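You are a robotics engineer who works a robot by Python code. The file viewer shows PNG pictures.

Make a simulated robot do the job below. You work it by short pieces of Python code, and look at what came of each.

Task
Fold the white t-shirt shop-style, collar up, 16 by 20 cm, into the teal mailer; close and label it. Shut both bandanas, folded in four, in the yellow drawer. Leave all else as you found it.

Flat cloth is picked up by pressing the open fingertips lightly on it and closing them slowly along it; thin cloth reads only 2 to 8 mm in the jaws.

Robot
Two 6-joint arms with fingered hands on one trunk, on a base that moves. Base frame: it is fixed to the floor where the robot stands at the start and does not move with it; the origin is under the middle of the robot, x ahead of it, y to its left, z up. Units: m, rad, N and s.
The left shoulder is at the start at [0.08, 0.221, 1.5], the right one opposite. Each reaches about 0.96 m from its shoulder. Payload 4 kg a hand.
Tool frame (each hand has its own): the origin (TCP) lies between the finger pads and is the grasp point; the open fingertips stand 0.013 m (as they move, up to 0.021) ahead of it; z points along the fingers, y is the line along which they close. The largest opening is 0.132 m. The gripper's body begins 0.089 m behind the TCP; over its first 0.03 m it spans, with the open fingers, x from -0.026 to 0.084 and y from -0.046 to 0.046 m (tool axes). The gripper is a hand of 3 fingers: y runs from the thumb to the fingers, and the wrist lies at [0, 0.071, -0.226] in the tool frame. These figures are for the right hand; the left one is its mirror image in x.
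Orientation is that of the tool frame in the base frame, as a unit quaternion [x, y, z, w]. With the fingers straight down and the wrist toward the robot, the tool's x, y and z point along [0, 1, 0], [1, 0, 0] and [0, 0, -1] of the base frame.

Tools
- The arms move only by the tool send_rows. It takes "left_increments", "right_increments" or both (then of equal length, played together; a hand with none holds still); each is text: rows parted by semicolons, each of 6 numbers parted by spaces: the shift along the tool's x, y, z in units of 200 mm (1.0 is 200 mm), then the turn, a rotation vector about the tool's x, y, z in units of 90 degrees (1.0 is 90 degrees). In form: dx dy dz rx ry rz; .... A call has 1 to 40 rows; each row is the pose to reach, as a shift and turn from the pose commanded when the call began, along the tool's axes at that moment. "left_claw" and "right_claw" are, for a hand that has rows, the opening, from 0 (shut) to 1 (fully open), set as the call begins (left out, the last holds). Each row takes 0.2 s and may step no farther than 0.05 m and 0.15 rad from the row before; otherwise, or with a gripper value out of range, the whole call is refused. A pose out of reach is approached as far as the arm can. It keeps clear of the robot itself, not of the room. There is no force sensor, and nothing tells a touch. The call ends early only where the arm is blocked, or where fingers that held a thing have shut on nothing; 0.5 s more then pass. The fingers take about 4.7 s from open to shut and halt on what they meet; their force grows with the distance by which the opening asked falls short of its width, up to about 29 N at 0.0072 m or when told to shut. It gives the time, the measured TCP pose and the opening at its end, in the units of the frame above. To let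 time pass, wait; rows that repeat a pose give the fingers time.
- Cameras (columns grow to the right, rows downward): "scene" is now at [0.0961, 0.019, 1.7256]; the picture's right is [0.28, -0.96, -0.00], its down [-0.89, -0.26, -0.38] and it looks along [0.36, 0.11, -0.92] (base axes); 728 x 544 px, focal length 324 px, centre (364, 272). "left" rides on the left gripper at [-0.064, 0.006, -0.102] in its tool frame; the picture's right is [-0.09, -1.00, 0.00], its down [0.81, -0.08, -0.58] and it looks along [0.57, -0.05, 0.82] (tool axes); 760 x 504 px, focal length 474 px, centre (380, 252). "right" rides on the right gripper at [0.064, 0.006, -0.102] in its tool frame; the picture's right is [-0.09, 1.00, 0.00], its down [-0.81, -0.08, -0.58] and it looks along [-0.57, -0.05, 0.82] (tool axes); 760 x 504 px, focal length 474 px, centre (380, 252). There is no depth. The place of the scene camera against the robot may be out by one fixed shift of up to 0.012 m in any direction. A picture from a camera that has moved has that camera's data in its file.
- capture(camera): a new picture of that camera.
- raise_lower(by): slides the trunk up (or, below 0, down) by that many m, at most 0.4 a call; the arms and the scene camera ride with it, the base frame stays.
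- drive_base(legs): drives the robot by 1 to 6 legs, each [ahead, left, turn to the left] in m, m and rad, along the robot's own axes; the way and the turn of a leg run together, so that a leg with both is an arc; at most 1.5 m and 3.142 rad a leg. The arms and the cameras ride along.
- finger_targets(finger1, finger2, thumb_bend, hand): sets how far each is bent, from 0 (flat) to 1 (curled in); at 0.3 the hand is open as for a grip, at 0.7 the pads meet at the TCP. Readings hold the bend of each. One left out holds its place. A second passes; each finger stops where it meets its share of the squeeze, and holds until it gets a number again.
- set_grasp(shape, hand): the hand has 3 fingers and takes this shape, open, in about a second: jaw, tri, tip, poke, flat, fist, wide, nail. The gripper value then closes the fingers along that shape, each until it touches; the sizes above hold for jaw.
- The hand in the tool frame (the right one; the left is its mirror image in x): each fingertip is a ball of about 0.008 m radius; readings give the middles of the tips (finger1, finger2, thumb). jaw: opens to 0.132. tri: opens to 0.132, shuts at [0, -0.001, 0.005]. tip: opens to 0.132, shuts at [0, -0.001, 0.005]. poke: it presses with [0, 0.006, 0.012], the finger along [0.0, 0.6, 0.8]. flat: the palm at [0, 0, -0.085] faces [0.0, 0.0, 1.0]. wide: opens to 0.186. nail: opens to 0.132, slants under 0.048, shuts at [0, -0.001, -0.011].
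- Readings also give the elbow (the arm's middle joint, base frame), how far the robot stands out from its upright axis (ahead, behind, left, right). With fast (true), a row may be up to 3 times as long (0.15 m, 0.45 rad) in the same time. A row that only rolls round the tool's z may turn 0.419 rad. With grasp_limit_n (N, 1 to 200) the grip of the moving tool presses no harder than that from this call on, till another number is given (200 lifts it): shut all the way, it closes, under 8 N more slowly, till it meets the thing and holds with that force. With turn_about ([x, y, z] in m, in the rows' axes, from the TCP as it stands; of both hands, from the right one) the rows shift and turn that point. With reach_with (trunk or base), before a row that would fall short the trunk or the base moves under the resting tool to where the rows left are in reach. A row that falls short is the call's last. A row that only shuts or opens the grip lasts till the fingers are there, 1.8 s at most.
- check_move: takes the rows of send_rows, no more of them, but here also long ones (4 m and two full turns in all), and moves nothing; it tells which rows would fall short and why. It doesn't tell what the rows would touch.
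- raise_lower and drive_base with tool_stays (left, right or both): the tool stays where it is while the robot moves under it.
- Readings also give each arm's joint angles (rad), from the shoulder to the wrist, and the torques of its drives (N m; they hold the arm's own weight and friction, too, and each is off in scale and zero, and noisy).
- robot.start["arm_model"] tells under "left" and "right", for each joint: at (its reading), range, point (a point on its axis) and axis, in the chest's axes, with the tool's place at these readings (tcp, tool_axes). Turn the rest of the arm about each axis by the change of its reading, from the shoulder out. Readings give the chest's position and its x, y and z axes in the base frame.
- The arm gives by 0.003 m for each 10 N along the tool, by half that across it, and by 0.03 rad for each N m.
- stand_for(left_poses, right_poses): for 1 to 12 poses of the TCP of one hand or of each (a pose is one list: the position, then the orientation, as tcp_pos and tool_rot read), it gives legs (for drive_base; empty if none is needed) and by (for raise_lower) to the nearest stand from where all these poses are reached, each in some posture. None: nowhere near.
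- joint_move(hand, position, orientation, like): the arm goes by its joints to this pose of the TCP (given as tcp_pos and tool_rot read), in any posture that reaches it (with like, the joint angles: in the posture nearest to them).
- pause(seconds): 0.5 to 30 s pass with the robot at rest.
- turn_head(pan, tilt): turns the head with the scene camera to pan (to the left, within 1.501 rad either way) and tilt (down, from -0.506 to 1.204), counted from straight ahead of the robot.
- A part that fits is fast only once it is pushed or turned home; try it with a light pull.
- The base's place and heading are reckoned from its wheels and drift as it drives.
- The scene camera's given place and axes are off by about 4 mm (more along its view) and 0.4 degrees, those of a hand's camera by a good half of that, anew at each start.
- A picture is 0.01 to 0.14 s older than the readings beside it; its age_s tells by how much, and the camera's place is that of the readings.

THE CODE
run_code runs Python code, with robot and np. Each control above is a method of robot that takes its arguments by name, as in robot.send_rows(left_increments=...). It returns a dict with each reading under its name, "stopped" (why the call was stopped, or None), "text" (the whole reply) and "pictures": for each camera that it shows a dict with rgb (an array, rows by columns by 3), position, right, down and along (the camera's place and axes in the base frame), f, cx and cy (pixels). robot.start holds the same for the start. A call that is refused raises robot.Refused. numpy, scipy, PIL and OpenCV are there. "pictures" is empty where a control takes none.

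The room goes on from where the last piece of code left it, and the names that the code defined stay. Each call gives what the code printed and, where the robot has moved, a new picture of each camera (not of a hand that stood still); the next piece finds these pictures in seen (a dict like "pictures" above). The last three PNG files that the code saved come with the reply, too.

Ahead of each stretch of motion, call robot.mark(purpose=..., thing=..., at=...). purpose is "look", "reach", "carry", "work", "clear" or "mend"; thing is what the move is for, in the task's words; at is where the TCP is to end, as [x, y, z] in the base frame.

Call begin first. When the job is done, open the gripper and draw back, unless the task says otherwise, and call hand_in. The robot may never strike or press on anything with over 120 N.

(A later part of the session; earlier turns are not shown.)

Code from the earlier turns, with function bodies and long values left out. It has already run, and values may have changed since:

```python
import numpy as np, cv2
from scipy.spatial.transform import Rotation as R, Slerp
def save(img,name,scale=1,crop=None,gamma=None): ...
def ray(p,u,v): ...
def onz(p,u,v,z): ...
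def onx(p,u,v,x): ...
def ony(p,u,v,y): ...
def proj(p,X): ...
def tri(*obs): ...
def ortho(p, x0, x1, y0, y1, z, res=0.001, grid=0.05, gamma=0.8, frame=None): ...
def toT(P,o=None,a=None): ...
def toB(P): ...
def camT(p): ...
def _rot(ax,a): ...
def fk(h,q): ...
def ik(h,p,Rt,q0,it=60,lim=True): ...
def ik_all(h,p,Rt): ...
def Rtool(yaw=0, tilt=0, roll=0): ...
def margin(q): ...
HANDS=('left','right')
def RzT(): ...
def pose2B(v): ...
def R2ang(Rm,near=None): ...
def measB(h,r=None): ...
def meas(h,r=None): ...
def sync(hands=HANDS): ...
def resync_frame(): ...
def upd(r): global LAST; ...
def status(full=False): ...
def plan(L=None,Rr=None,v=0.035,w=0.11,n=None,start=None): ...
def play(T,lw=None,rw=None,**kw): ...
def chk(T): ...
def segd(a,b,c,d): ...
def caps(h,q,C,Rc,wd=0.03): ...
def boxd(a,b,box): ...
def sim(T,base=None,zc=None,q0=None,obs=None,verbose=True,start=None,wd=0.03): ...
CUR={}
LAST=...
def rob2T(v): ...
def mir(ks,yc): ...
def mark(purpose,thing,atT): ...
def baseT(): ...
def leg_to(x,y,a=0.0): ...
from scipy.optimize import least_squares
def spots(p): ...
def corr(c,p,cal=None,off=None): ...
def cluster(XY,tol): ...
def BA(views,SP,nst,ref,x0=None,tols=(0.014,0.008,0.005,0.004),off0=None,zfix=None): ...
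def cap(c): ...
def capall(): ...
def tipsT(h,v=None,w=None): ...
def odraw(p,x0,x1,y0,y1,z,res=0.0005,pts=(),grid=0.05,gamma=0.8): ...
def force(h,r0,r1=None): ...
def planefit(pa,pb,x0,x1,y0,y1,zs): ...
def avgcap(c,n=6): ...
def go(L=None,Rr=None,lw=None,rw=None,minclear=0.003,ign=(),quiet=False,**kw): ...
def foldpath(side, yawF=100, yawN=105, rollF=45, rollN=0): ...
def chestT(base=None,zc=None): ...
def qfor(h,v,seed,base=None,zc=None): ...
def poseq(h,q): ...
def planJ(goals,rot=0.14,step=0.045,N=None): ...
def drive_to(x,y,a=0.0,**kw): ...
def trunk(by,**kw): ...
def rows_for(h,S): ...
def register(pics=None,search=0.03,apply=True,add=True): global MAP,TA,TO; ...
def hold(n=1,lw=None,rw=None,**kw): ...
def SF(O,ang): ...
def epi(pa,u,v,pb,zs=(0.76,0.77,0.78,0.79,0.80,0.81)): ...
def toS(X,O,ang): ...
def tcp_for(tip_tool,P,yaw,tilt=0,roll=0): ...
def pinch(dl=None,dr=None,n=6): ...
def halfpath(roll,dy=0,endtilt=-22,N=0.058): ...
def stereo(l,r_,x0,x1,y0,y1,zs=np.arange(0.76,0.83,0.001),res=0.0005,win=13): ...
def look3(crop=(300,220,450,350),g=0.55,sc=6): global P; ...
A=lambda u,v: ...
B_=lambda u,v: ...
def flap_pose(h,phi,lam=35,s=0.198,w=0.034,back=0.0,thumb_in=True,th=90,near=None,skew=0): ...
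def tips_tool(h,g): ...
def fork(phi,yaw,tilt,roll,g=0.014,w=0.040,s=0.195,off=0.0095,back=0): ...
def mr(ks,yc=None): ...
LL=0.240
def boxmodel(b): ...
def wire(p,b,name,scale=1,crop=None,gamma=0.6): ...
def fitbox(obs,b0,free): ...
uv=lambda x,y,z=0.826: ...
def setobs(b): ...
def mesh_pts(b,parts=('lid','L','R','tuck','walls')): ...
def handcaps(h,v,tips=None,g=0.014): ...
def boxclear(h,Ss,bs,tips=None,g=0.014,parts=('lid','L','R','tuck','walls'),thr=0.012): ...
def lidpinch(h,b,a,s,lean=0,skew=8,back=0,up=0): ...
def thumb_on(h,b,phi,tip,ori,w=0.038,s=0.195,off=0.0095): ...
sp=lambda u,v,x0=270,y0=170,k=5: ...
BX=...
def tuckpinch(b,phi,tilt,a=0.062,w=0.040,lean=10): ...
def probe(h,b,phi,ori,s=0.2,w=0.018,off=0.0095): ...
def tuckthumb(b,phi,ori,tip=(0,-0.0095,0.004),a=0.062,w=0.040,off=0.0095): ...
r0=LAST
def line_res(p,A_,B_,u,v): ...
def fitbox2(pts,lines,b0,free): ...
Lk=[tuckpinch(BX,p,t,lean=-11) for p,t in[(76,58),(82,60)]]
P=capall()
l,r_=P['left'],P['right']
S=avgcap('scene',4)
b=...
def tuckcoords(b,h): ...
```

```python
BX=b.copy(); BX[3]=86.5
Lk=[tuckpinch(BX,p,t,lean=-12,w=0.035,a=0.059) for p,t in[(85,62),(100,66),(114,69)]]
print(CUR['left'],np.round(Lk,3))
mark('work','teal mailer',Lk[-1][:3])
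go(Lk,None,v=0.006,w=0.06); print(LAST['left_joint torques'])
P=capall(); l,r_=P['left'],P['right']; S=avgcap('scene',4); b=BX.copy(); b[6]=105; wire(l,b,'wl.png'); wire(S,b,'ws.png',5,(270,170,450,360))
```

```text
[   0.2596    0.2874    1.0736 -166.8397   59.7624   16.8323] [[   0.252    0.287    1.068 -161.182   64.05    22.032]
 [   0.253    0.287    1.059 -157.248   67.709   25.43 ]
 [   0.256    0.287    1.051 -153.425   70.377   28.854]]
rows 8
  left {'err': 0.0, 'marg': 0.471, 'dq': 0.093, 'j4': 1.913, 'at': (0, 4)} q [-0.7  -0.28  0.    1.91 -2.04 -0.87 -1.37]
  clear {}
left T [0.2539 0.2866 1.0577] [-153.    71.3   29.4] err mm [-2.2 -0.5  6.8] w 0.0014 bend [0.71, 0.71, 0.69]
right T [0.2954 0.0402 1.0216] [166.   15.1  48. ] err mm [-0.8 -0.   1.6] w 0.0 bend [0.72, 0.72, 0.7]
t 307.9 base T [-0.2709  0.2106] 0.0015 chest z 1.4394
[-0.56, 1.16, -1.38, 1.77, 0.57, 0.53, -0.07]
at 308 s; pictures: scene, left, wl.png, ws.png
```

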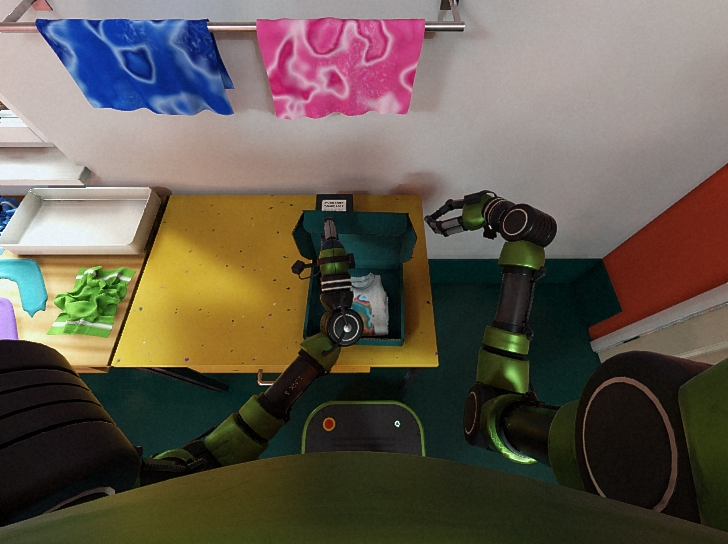

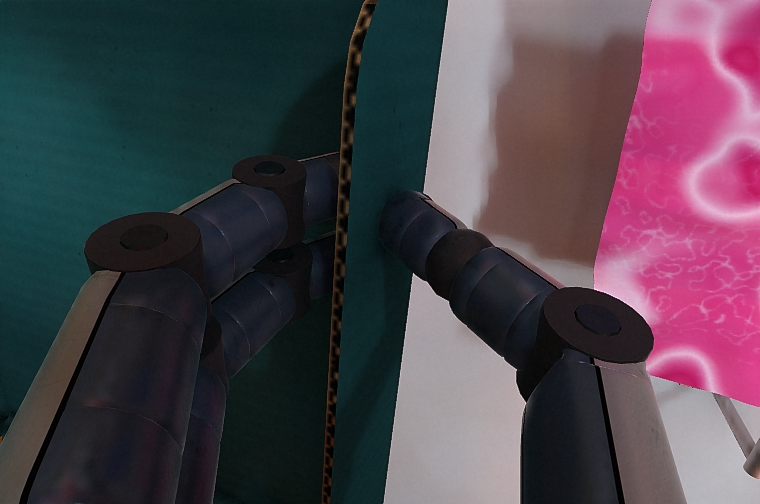

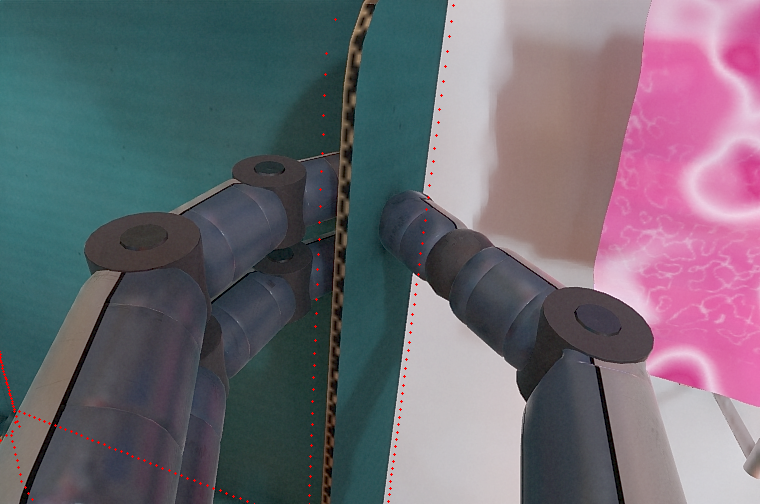

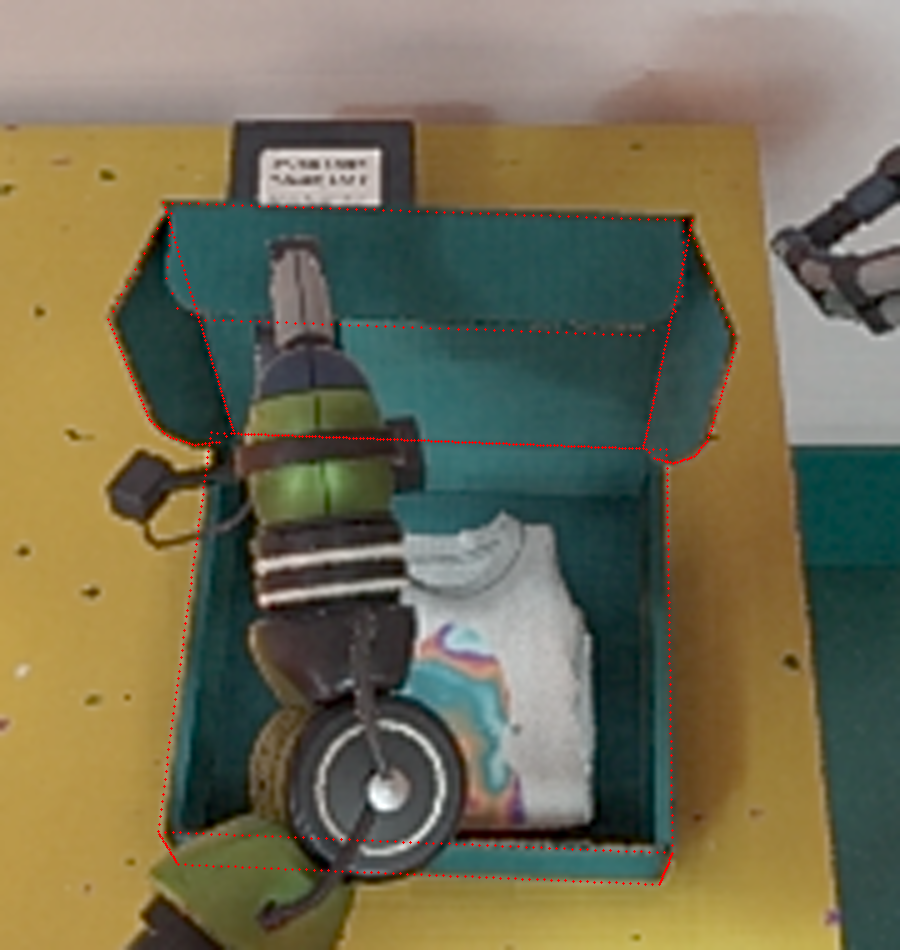

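```python
mark('work','teal mailer',[0.26,0.287,1.045])
go([tuckpinch(BX,129,72,lean=-12,w=0.035,a=0.059)],None,n=[3],quiet=True); print(LAST['left_joint torques'])
l1=cap('left'); b=BX.copy(); b[6]=113; wire(l1,b,'wl1.png')
Lk=[tuckpinch(BX,p,t,lean=-12,w=0.035,a=0.059) for p,t in[(105,68),(82,63),(60,57)]]
go(Lk,None,v=0.011,quiet=True); print(LAST['left_joint torques'])
mark('clear','teal mailer',Lk[-1][:3])
hold(4,lw=0.03); status(); print(LAST['left_joint torques'])
P=capall(); l,r_=P['left'],P['right']; S=avgcap('scene',4); b=BX.copy(); b[6]=55; wire(l,b,'wl.png'); wire(S,b,'ws.png',5,(270,170,450,360))
```

```text
left T [0.259  0.2864 1.0514] [-147.3   74.    34.5] err mm [-2.4 -0.4  8.3] w 0.0017 bend [0.71, 0.71, 0.69]
right T [0.2952 0.0401 1.0216] [166.   15.1  48. ] err mm [-1.  -0.1  1.6] w 0.0 bend [0.72, 0.72, 0.7]
t 309.0 base T [-0.271   0.2106] 0.0015 chest z 1.4394
[-1.76, 0.98, -1.38, 1.19, 1.16, 0.68, -0.11]
left T [0.2556 0.2869 1.0857] [-164.8   59.4   19. ] err mm [-0.7 -0.1  2.1] w 0.001 bend [0.72, 0.71, 0.7]
right T [0.2959 0.04   1.0214] [166.   15.1  48. ] err mm [-0.3 -0.2  1.4] w 0.0 bend [0.72, 0.72, 0.7]
t 310.8 base T [-0.2709  0.2106] 0.0015 chest z 1.4394
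[-0.32, 6.38, -1.23, 8.23, -1.05, 0.08, -0.4]
left T [0.2555 0.287  1.0859] [-164.5   59.5   19.3] err mm [-0.8 -0.   2.3] w 0.03 bend [0.61, 0.61, 0.61]
right T [0.2959 0.04   1.0213] [166.   15.1  48. ] err mm [-0.3 -0.2  1.3] w 0.0 bend [0.72, 0.72, 0.7]
t 312.6 base T [-0.2709  0.2106] 0.0015 chest z 1.4394
left T [0.2555 0.287  1.0859] [-164.5   59.5   19.3] err mm [-0.8 -0.   2.3] w 0.03 bend [0.61, 0.61, 0.61]
right T [0.2959 0.04   1.0213] [166.   15.1  48. ] err mm [-0.3 -0.2  1.3] w 0.0 bend [0.72, 0.72, 0.7]
t 312.6 base T [-0.2709  0.2106] 0.0015 chest z 1.4394
[-0.48, 6.1, -1.24, 7.59, -1.01, -0.16, -0.31]
at 313 s; pictures: scene, left, wl1.png, wl.png, ws.png
```

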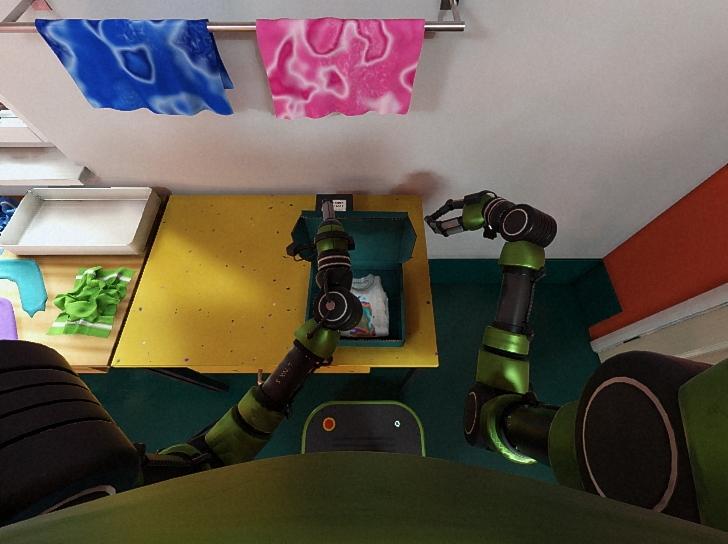

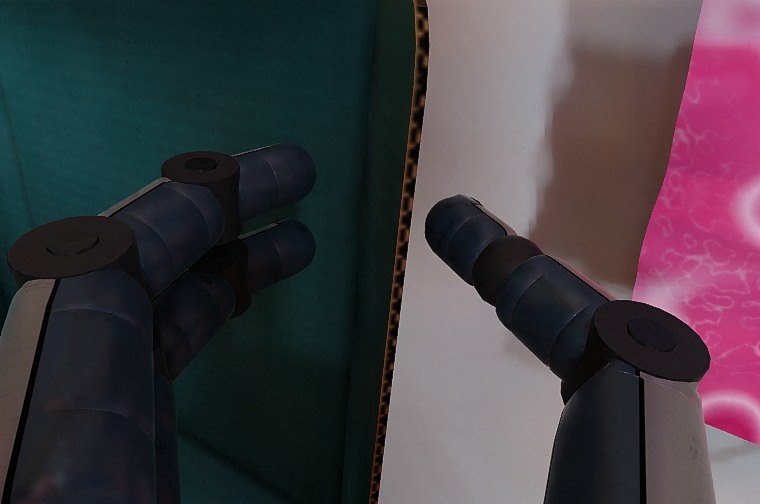

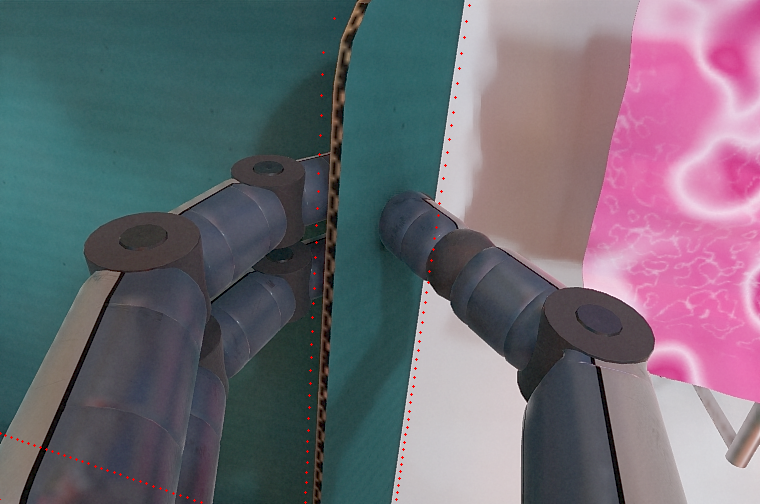

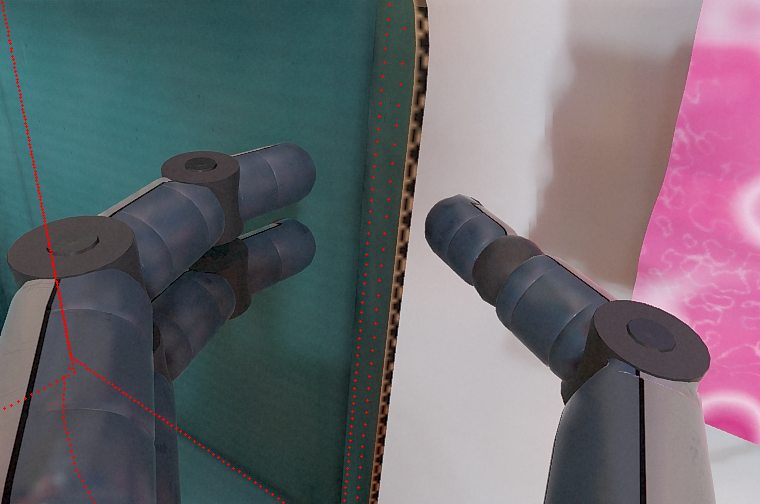

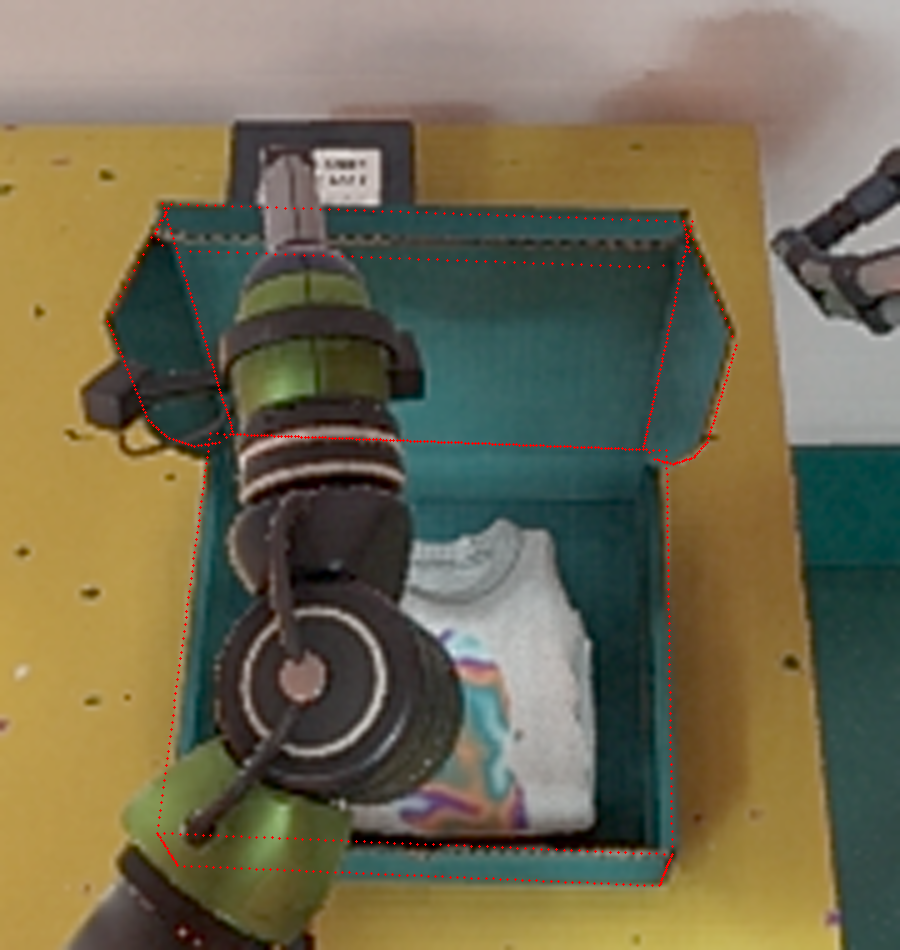

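```python
BX=fitbox2([('frontR',*sp(672,852)),('tipR',*sp(733,337)),('topR',*sp(690,213)),('topL',*sp(162,204)),('tipL',*sp(106,320)),('notch',*sp(428,850))],[(('topL','topR'),l,[(378,5),(368,140),(343,490)]),(('tuckL','tuckR'),l,[(420,70),(375,495)]),(('CR','topR'),r_,[])],np.r_[BX[:6],50],[0,1,2,3,4,5,6])
wire(r_,BX,'wr.png'); wire(S,BX,'ws.png',5,(270,170,450,360))
c=CUR['left']; zt=Rtool(*c[3:])[:,2]
ls=probe('left',BX,BX[4],(-166,15,-48),off=0.03); print(ls)
Lk=[np.r_[c[:3]-0.05*zt+[0,0.012,0],-165,50,13],[0.205,0.37,1.115,-166,28,-8],[0.255,0.425,1.06,-166,17,-36],ls]
Ta=plan(Lk,None); qa,_,_=sim(Ta); boxclear('left',Ta['left'],BX,g=0.03)
def lidpath(ths,phi=100,w=0.019,s=0.2):
    L=[];Rr=[];bs=[]
    for th in ths:
        b=BX.copy(); b[3]=th; b[4]=b[5]=phi; u=(87-th)/69
        ori=np.array([-166+8*u,15-3*u,-48]); L.append(probe('left',b,phi,ori,s,w)); Rr.append(probe('right',b,phi,ori*[-1,1,-1],s,w)); bs.append(b)
    return L,Rr,np.array(bs)
L2,R2,bs=lidpath([87,75,60,45,30,18])
Tb=plan(L2,R2,start={'left':ls,'right':CUR['right']}); sim(Tb,q0=qa,wd=0.0); boxclear('left',L2,bs,g=0.0); boxclear('right',R2,bs,g=0.0); print(np.round(L2,3))
```

```text
box [ 0.3015  0.2275 -1.6323 87.2135 61.3652 66.7498 50.9947] res mm [4.3, 0.7, 0.3, 0.8, 0.3, 1.1, -0.7, 1.0, -0.8, 1.5, -3.5, -1.2, -2.6, -2.7, -2.4, -0.3, 0.3]
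[   0.2982    0.3983    1.0197 -166.       15.      -48.    ]
rows 15
  left {'err': 0.0, 'marg': 0.01, 'dq': 0.211, 'j4': 1.953, 'at': (7, 4)} q [ 0.28  0.03  0.    1.95  0.63 -1.14 -2.73]
  clear {}
left near box: {'f2tip-L': (0.0091, 14), 'f2d-L': (0.0085, 14), 'f2m-L': (0.008, 14), 'thtip-tuck': (0.006, 0)}
rows 10
  left {'err': 0.019, 'marg': 0.0, 'dq': 0.089, 'j4': 1.955, 'at': (8, 7)} q [ 0.4  -0.46  0.    1.96  0.8  -0.92 -3.  ]
  right {'err': 0.0, 'marg': 0.132, 'dq': 0.093, 'j4': 1.989, 'at': (9, 7)} q [ 0.19 -0.52  0.    1.99  0.69 -0.75 -2.87]
  clear {}
left near box: {'f2tip-lid': (0.0117, 0), 'f2tip-L': (0.0001, 0), 'f2d-lid': (0.0074, 5), 'f2d-L': (0.0025, 5), 'f2m-lid': (0.0058, 5), 'f2m-L': (0.0052, 5), 'f2m-tuck': (0.0118, 5)}
right near box: {'f2tip-lid': (0.0117, 0), 'f2tip-R': (0.0001, 0), 'f2d-lid': (0.008, 5), 'f2d-R': (0.003, 5), 'f2m-lid': (0.0069, 5), 'f2m-R': (0.0064, 5), 'thtip-lid': (0.0115, 0), 'thtip-R': (0.0112, 0)}
[[   0.278    0.37     1.019 -166.      15.     -48.   ]
 [   0.237    0.371    1.008 -164.609   14.478  -48.   ]
 [   0.19     0.372    0.983 -162.87    13.826  -48.   ]
 [   0.152    0.374    0.946 -161.13    13.174  -48.   ]
 [   0.124    0.374    0.902 -159.391   12.522  -48.   ]
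 [   0.11     0.375    0.862 -158.      12.     -48.   ]]
at 313 s; pictures: wr.png, ws.png
```

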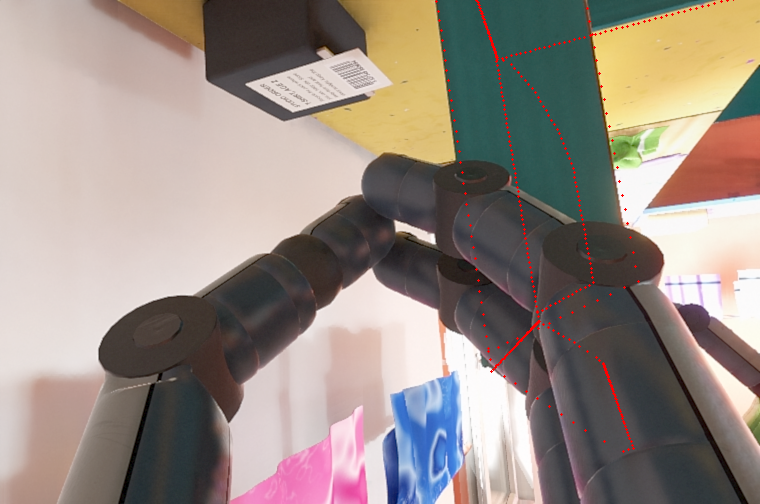

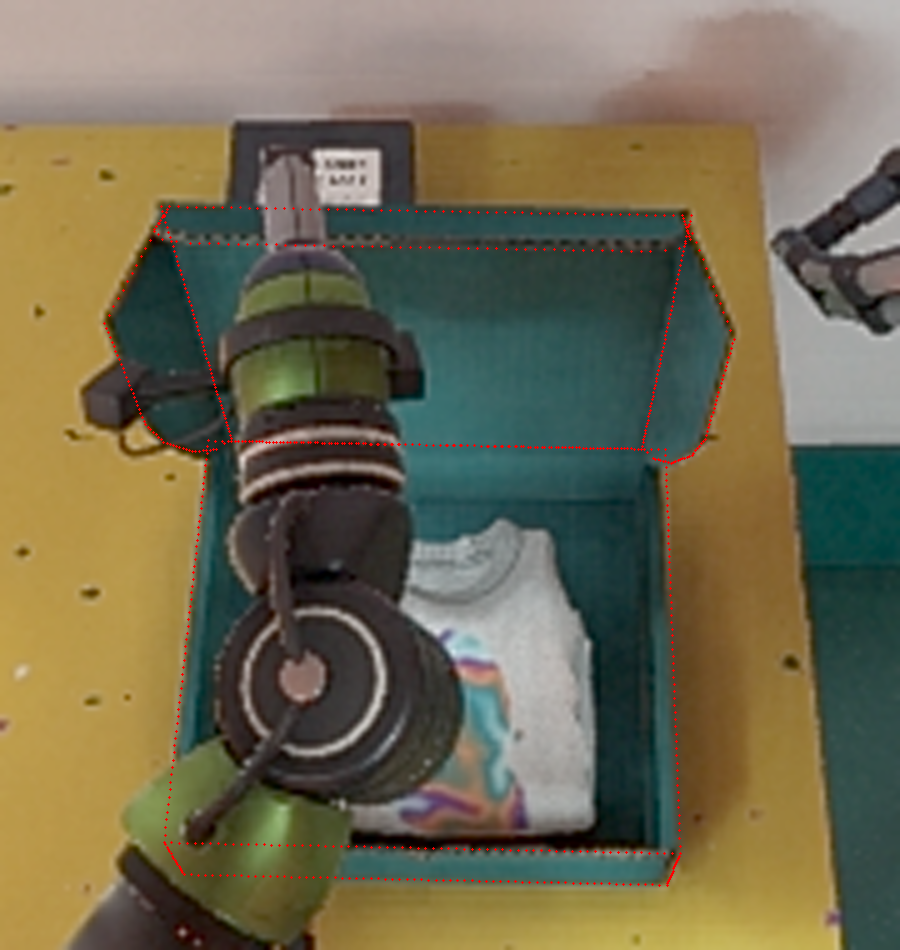

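```python
BX[2]=-2.0
ls=probe('left',BX,BX[4],(-168,15,-48),off=0.032)
Lk=[np.r_[c[:3]-0.042*zt+[0,0.015,0],-165,50,13],[0.228,0.385,1.108,-168,27,-10],[0.265,0.43,1.055,-168,17,-37],ls]
Ta=plan(Lk,None); qa,res,_=sim(Ta); boxclear('left',Ta['left'],BX,g=0.03)
def lidpath(ths,phi=100,w=0.019,s=0.2):
    L=[];Rr=[];bs=[]
    for th in ths:
        b=BX.copy(); b[3]=th; b[4]=b[5]=phi; u=(87-th)/69
        ori=np.array([-168+16*u,15+3*u,-48+3*u]); L.append(probe('left',b,phi,ori,s,w)); Rr.append(probe('right',b,phi,ori*[-1,1,-1],s,w)); bs.append(b)
    return L,Rr,np.array(bs)
L2,R2,bs=lidpath([87,75,60,45,30,18])
Tb=plan(L2,R2,start={'left':ls,'right':CUR['right']}); _,res2,_=sim(Tb,q0=qa,wd=0.0); boxclear('left',L2,bs,g=0.0); boxclear('right',R2,bs,g=0.0)
if res['left']['marg']>0.04:
    mark('reach','teal mailer',ls[:3]); play(Ta,lw=0.0,grasp_limit_n=12); status()
    P=capall(); l,r_=P['left'],P['right']; S=avgcap('scene',4); wire(l,BX,'wl.png'); wire(S,BX,'ws.png',5,(270,170,450,360))
```

```text
rows 15
  left {'err': 0.0, 'marg': 0.069, 'dq': 0.228, 'j4': 1.942, 'at': (6, 4)} q [ 0.29  0.04  0.    1.94  0.66 -1.13 -2.78]
  clear {}
left near box: {'f2tip-L': (0.0112, 14), 'f2d-L': (0.0107, 14), 'f2m-L': (0.0099, 14), 'thtip-tuck': (0.0059, 0)}
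rows 10
  left {'err': 0.0, 'marg': 0.123, 'dq': 0.099, 'j4': 1.971, 'at': (9, 7)} q [ 0.34 -0.53  0.    2.01  0.67 -0.76 -2.88]
  right {'err': 0.0, 'marg': 0.338, 'dq': 0.102, 'j4': 2.011, 'at': (0, 7)} q [ 0.07 -0.58  0.    2.03  0.42 -0.6  -2.53]
  clear {}
left near box: {'f2tip-lid': (0.0117, 0), 'f2tip-L': (0.0001, 0), 'f2d-lid': (0.0042, 5), 'f2d-L': (0.0008, 5), 'f2d-tuck': (0.01, 5), 'f2m-lid': (0.0022, 5), 'f2m-L': (0.0014, 5), 'f2m-tuck': (0.0067, 5), 'thtip-L': (0.0118, 0)}
right near box: {'f2tip-lid': (0.0117, 0), 'f2tip-R': (0.0001, 0), 'f2d-lid': (0.0056, 5), 'f2d-R': (0.0015, 5), 'f2d-tuck': (0.0116, 5), 'f2m-lid': (0.0036, 5), 'f2m-R': (0.0029, 5), 'f2m-tuck': (0.0089, 5), 'thtip-lid': (0.011, 0), 'thtip-R': (0.0108, 0)}
left T [0.2997 0.4002 1.0222] [-168.    14.8  -48. ] err mm [-1.   0.2  2.3] w 0.0 bend [0.72, 0.72, 0.7]
right T [0.296  0.0402 1.0216] [165.9  15.1  47.8] err mm [-0.2 -0.   1.6] w 0.0 bend [0.72, 0.72, 0.7]
t 316.2 base T [-0.2709  0.2106] 0.0015 chest z 1.4394
at 316 s; pictures: scene, left, wl.png, ws.png
```

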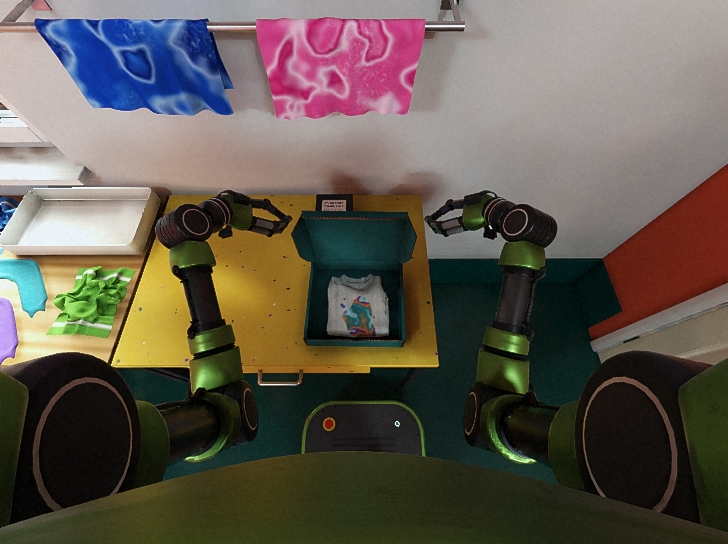

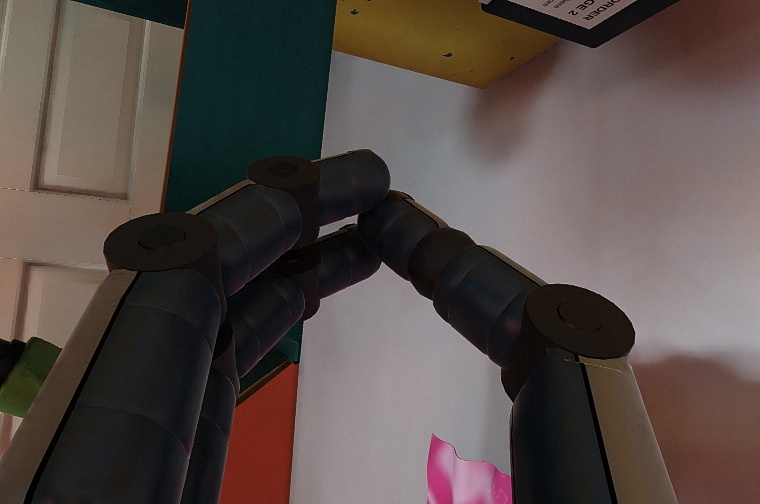

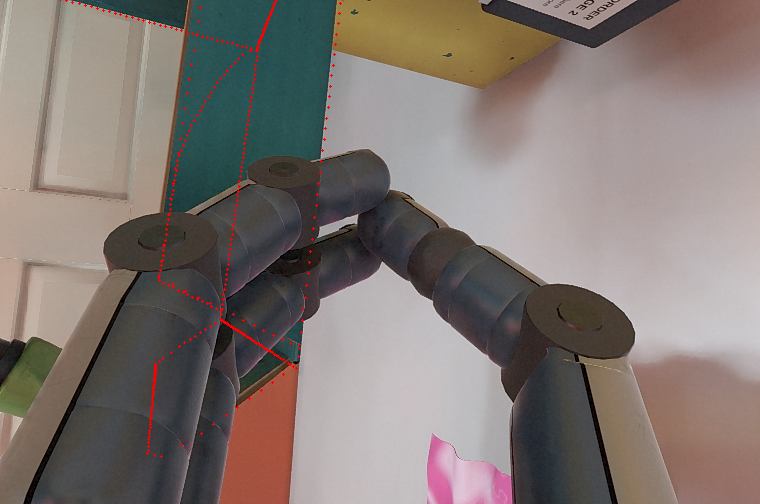

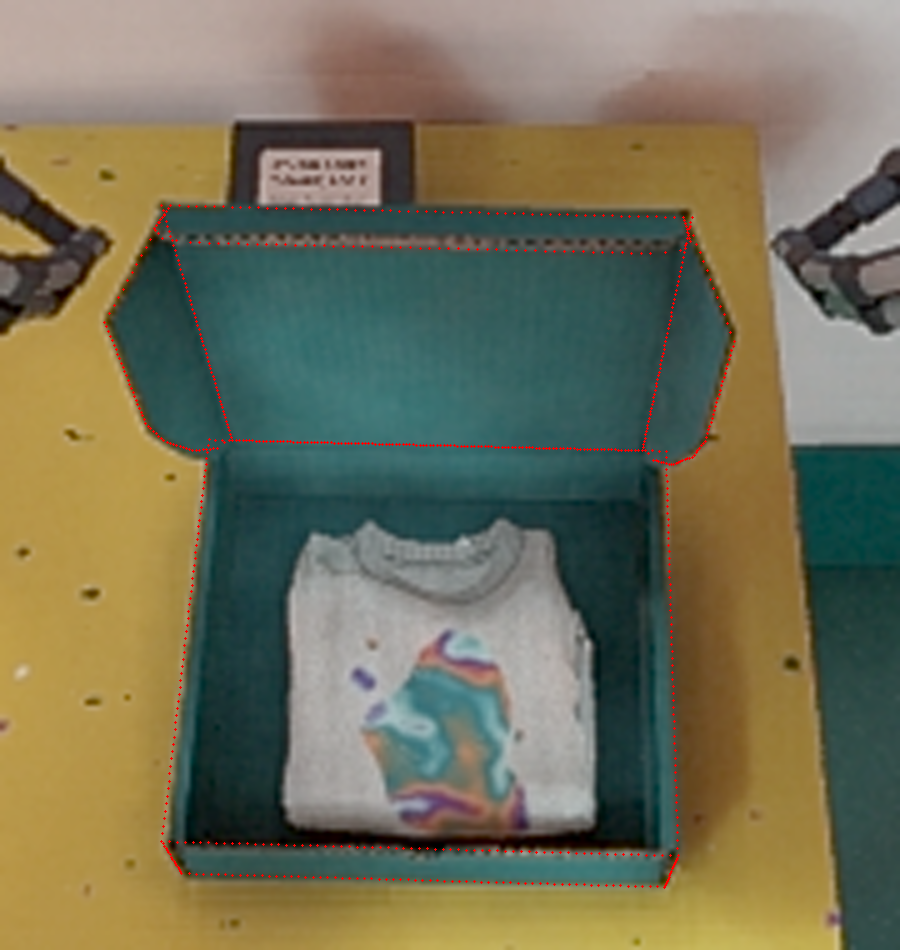

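```python
TIP={h:np.array(LAST[h+'_fingertips']) for h in HANDS}; print(TIP)
def probe(h,b,phi,ori,s=0.2,w=0.02,off=0.0095):
    k='L' if h=='left' else 'R'; b=np.array(b,float); b[4 if k=='L' else 5]=phi; M=boxmodel(b)
    Rm=Rtool(*ori); tt=TIP[h]; i=np.argmin(tt[:2]@Rm.T@M['n'+k])
    return np.r_[M['C'+k]+s*M['e']+w*M['d'+k]+off*M['n'+k]-Rm@tt[i]-[0,0,0.0015],ori]
oL=np.array([-168,15,-48.]); oR=oL*[-1,1,-1]
Lk=[probe('left',BX,p,oL,w=0.021,off=o) for p,o in[(62,0.012),(82,0.0095),(103,0.009)]]
Rk=[probe('right',BX,p,oR,w=0.021,off=o) for p,o in[(66,0.012),(84,0.0095),(103,0.009)]]
bs=np.tile(BX,(3,1)); bs[:,4]=[62,82,103]; bs[:,5]=[66,84,103]
boxclear('left',Lk,bs,tips=TIP['left']); boxclear('right',Rk,bs,tips=TIP['right'])
mark('work','teal mailer',[Lk[-1][0],0.227,Lk[-1][2]]); r0=LAST
go(Lk,Rk,n=[3,2,2.5],quiet=True); print(force('left',r0),force('right',r0))
P=capall(); l,r_=P['left'],P['right']; S=avgcap('scene',4); b=BX.copy(); b[4]=b[5]=100; wire(l,b,'wl.png'); wire(r_,b,'wr.png'); wire(S,b,'ws.png',5,(270,170,450,360))
```

```text
{'left': array([[-0.0123,  0.0041,  0.0053],
       [ 0.0122,  0.0029,  0.0048],
       [ 0.    , -0.0041,  0.0029]]), 'right': array([[ 0.0122,  0.0028,  0.0055],
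       [-0.0126,  0.0031,  0.0048],
       [-0.0005, -0.0059,  0.0032]])}
left near box: {'f1tip-L': (0.0115, 0), 'f1d-L': (0.0079, 0), 'f1m-L': (0.0074, 0), 'f2tip-L': (-0.0, 2), 'f2d-L': (-0.0024, 0), 'f2m-L': (-0.0041, 0), 'thtip-L': (0.0101, 2)}
right near box: {'f2tip-R': (-0.0, 2), 'f2d-R': (0.0015, 0), 'f2m-R': (-0.0, 0), 'thtip-R': (0.0095, 2)}
left T [0.2718 0.3691 1.0197] [-167.8   15.   -47.8] err mm [-1.   2.6  2.7] w 0.0 bend [0.72, 0.73, 0.7]
right T [0.2639 0.0891 1.0187] [167.9  15.   47.8] err mm [-0.2 -1.4  2. ] w 0.0 bend [0.72, 0.73, 0.7]
t 318.3 base T [-0.271   0.2106] 0.0015 chest z 1.4394
[ 5.7  5.2 -0.1] [ 2.5 -5.5  0.5]
at 318 s; pictures: scene, right, left, wl.png, wr.png, ws.png
```

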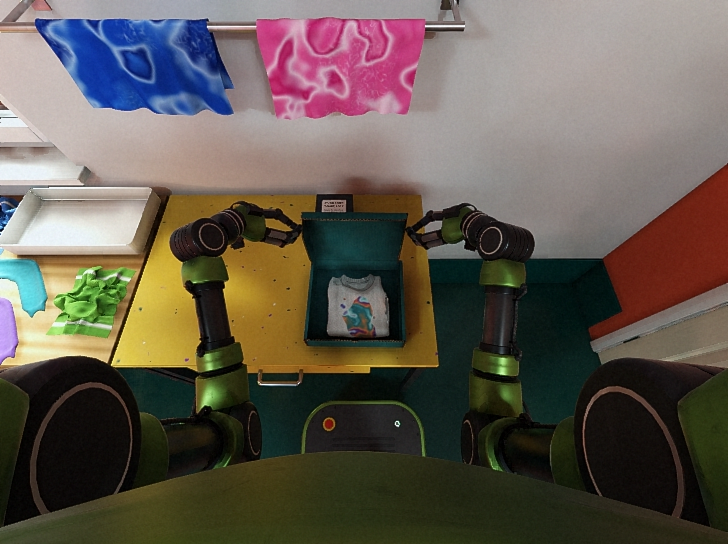

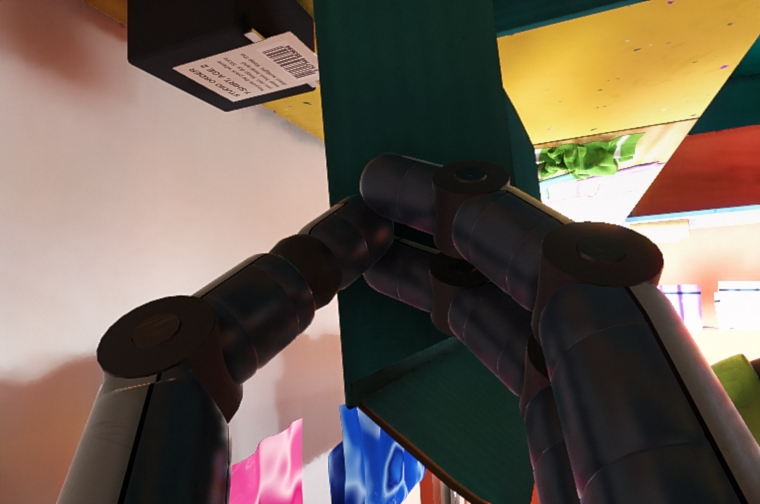

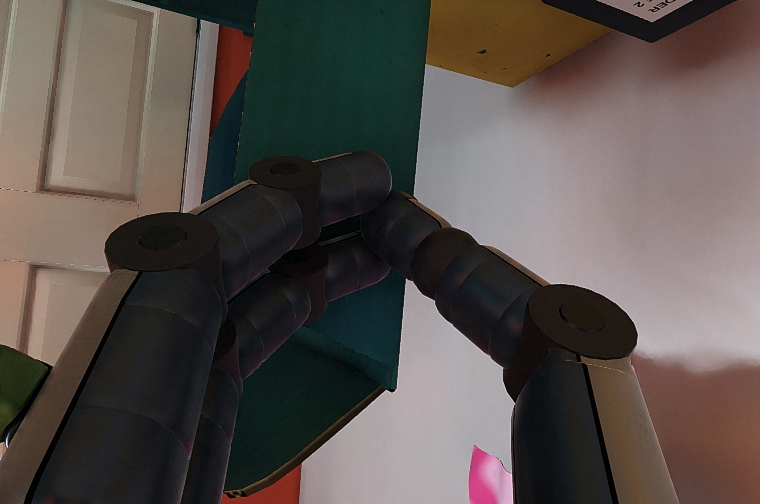

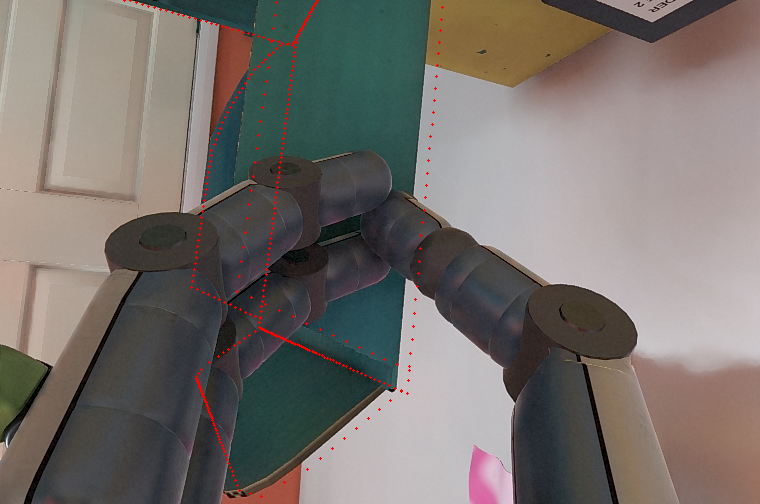

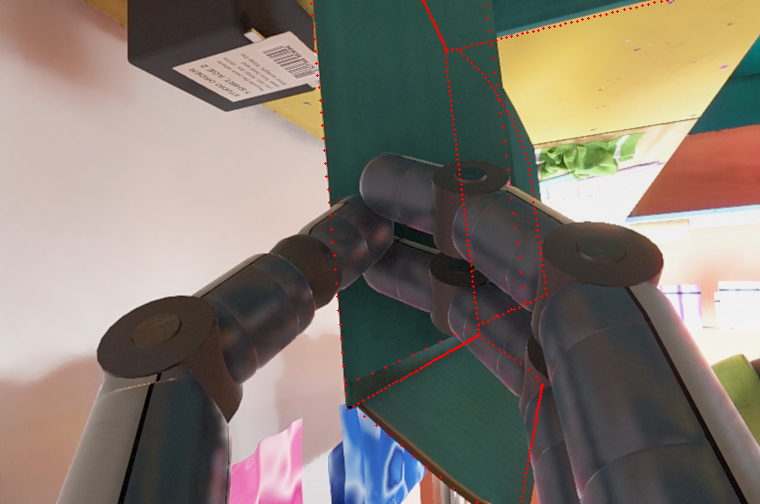

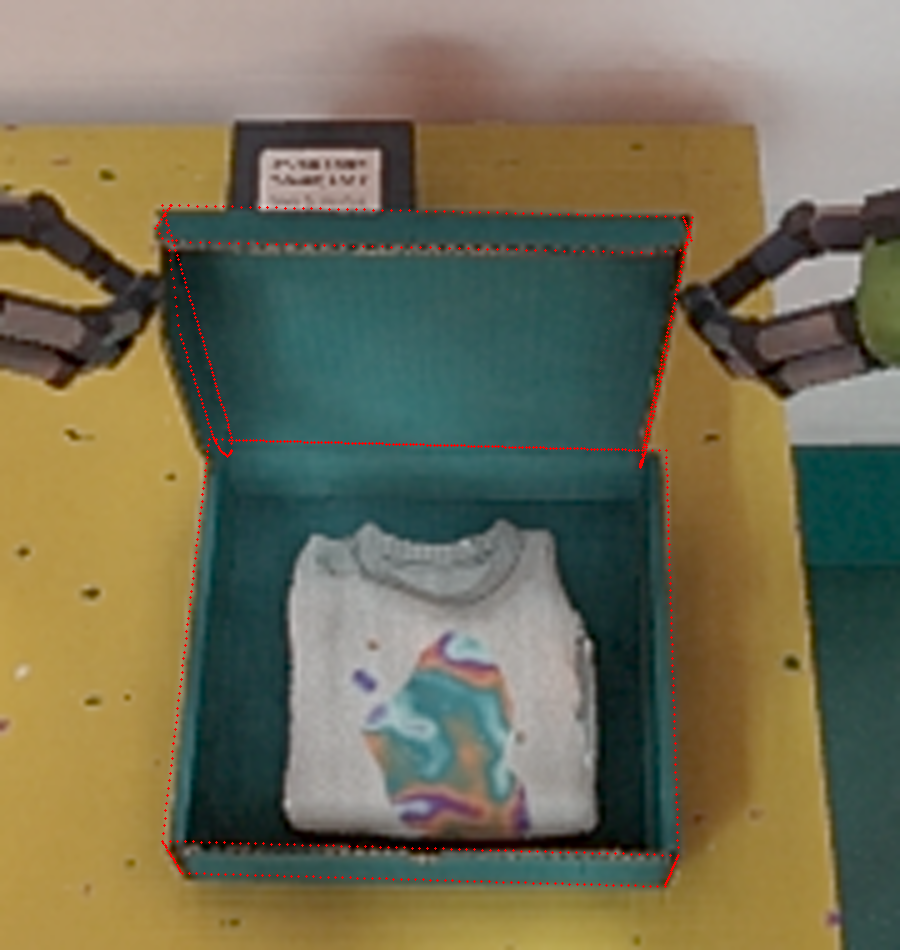

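```python
b=fitbox2([('topR',r_,350,407),('topL',l,393,390),('topR',*sp(690,216)),('topL',*sp(160,210))],[(('CL','topL'),l,[(431,5),(416,185),(402,330)]),(('CR','topR'),r_,[(313,5),(329,200),(343,370)]),(('kneeL','tipL'),l,[(246,100),(236,170)]),(('kneeR','tipR'),r_,[(503,100),(510,175)]),(('frontL','frontR'),S,[sp(250,847)[1:],sp(600,855)[1:]])],np.r_[BX[:4],92,99,51],[0,1,2,3,4,5])
def flapcoords(b,h):
    M=boxmodel(b); k='L' if h=='left' else 'R'; X=tipsT(h)-M['C'+k]; return np.round(np.c_[X@M['e'],X@M['d'+k],X@M['n'+k]],4)
print(flapcoords(b,'left'),flapcoords(b,'right')); wire(l,b,'wl.png'); wire(S,b,'ws.png',5,(270,170,450,360))
```

```text
box [ 0.2994  0.2281 -1.0867 87.1591 95.2316 94.0581 51.    ] res mm [-0.4, 0.6, 0.6, 1.2, 0.5, 0.7, 0.0, 1.0, -0.5, 0.3, 0.3, 0.2, -0.3, -0.6, -0.7, -0.7, 0.7, -0.2, 1.3, -0.6]
[[0.183  0.023  0.0232]
 [0.2024 0.016  0.0108]
 [0.1925 0.0124 0.0195]] [[0.1821 0.0252 0.0231]
 [0.2004 0.0191 0.0096]
 [0.1912 0.0147 0.0176]]
at 318 s; pictures: wl.png, ws.png
```

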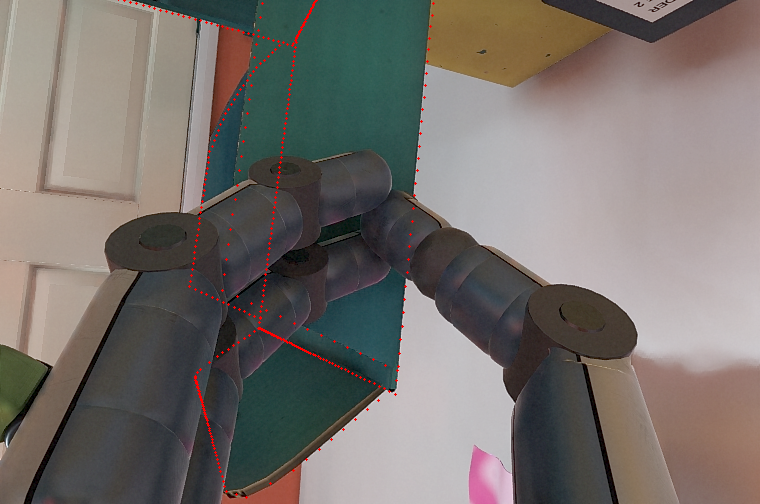

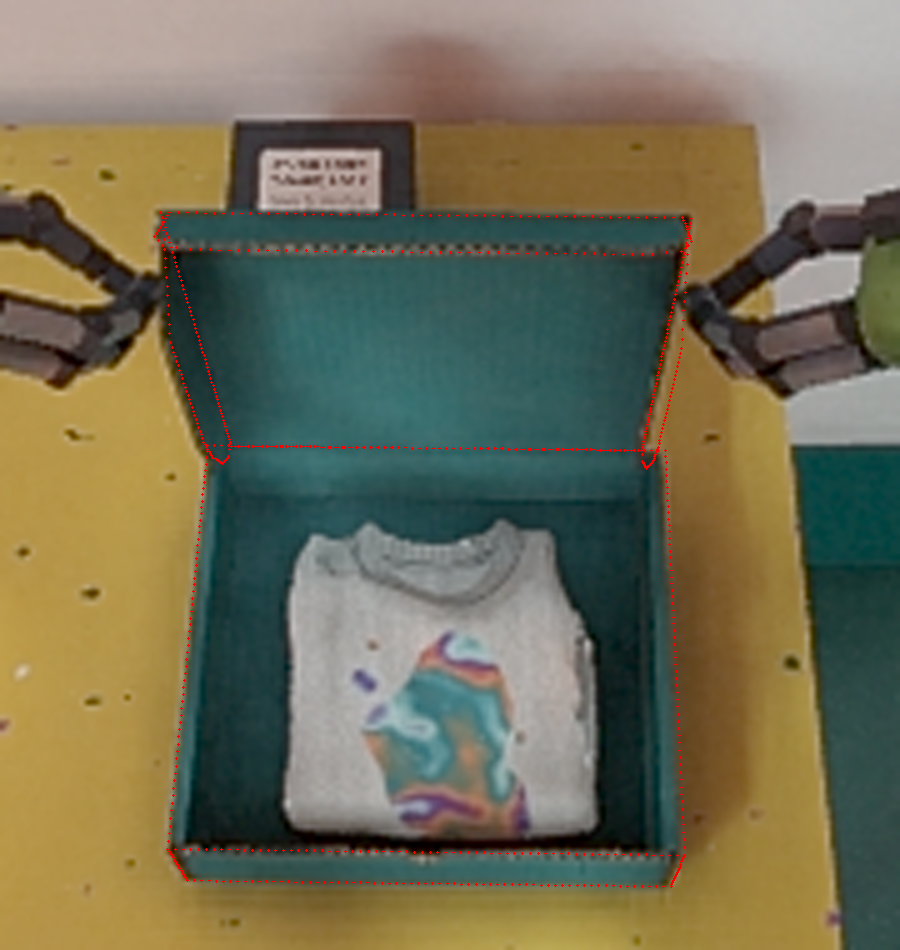

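```python
BX=b.copy(); BX[0]=0.3003; BX[2]=-1.5; M0=boxmodel(BX)
FI={h:1 for h in HANDS}
C0={h:CUR[h][:3]+Rtool(*CUR[h][3:])@TIP[h][1] for h in HANDS}; TH0=BX[3]
def lidpose(h,th,sq=0.0015):
    sg=1 if h=='left' else -1; u=(TH0-th)/69
    ori=np.array([-168+14*u,15+1*u,-48+0*u])*([1,1,1] if sg>0 else [-1,1,-1])
    X=M0['H']+R.from_rotvec(-M0['ey']*np.radians(TH0-th)).apply(C0[h]-M0['H'])-sg*sq*M0['ey']
    return np.r_[X-Rtool(*ori)@TIP[h][1],ori]
ths=[80,70,60,50]
Lk=[lidpose('left',t) for t in ths]; Rk=[lidpose('right',t) for t in ths]; print(np.round(Lk,3))
Le=[lidpose('left',t) for t in(35,18)]; Re=[lidpose('right',t) for t in(35,18)]
sim(plan(Lk+Le,Rk+Re),wd=0); bs=np.tile(BX,(2,1)); bs[:,3]=[35,18]; bs[:,4:6]=100; boxclear('left',Le,bs,tips=TIP['left'])
mark('work','teal mailer',[Lk[-1][0],0.227,Lk[-1][2]])
go(Lk,Rk,v=0.018,quiet=True)
P=capall(); l,r_=P['left'],P['right']; S=avgcap('scene',4); b=BX.copy(); b[3]=50; b[4]=b[5]=100; wire(l,b,'wl.png'); wire(r_,b,'wr.png'); wire(S,b,'ws.png',5,(270,200,450,360))
```

```text
[[   0.248    0.366    1.012 -166.547   15.104  -48.   ]
 [   0.215    0.366    0.999 -164.518   15.249  -48.   ]
 [   0.185    0.367    0.981 -162.489   15.394  -48.   ]
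 [   0.158    0.368    0.959 -160.46    15.539  -48.   ]]
rows 9
  left {'err': 0.0, 'marg': 0.046, 'dq': 0.088, 'j4': 1.984, 'at': (8, 7)} q [ 0.36 -0.52  0.    1.98  0.76 -0.81 -2.96]
  right {'err': 0.0, 'marg': 0.306, 'dq': 0.092, 'j4': 2.003, 'at': (8, 7)} q [ 0.12 -0.57  0.    2.    0.59 -0.64 -2.7 ]
  clear {}
left near box: {'f1tip-L': (0.0114, 1), 'f2tip-lid': (0.0108, 1), 'f2tip-L': (-0.0033, 0), 'f2d-lid': (0.0024, 1), 'f2d-L': (-0.0022, 1), 'f2d-tuck': (0.0085, 1), 'f2m-lid': (0.0004, 1), 'f2m-L': (-0.001, 1), 'f2m-tuck': (0.0048, 1), 'thtip-L': (0.0083, 0)}
left T [0.1573 0.3672 0.9607] [-160.5   15.6  -47.8] err mm [-0.8 -0.4  2. ] w 0.0 bend [0.72, 0.72, 0.7]
right T [0.1494 0.095  0.9588] [160.8  15.5  48. ] err mm [-0.5 -0.2  1.8] w 0.0 bend [0.72, 0.72, 0.7]
t 321.5 base T [-0.271   0.2106] 0.0015 chest z 1.4394
at 322 s; pictures: scene, right, left, wl.png, wr.png, ws.png
```

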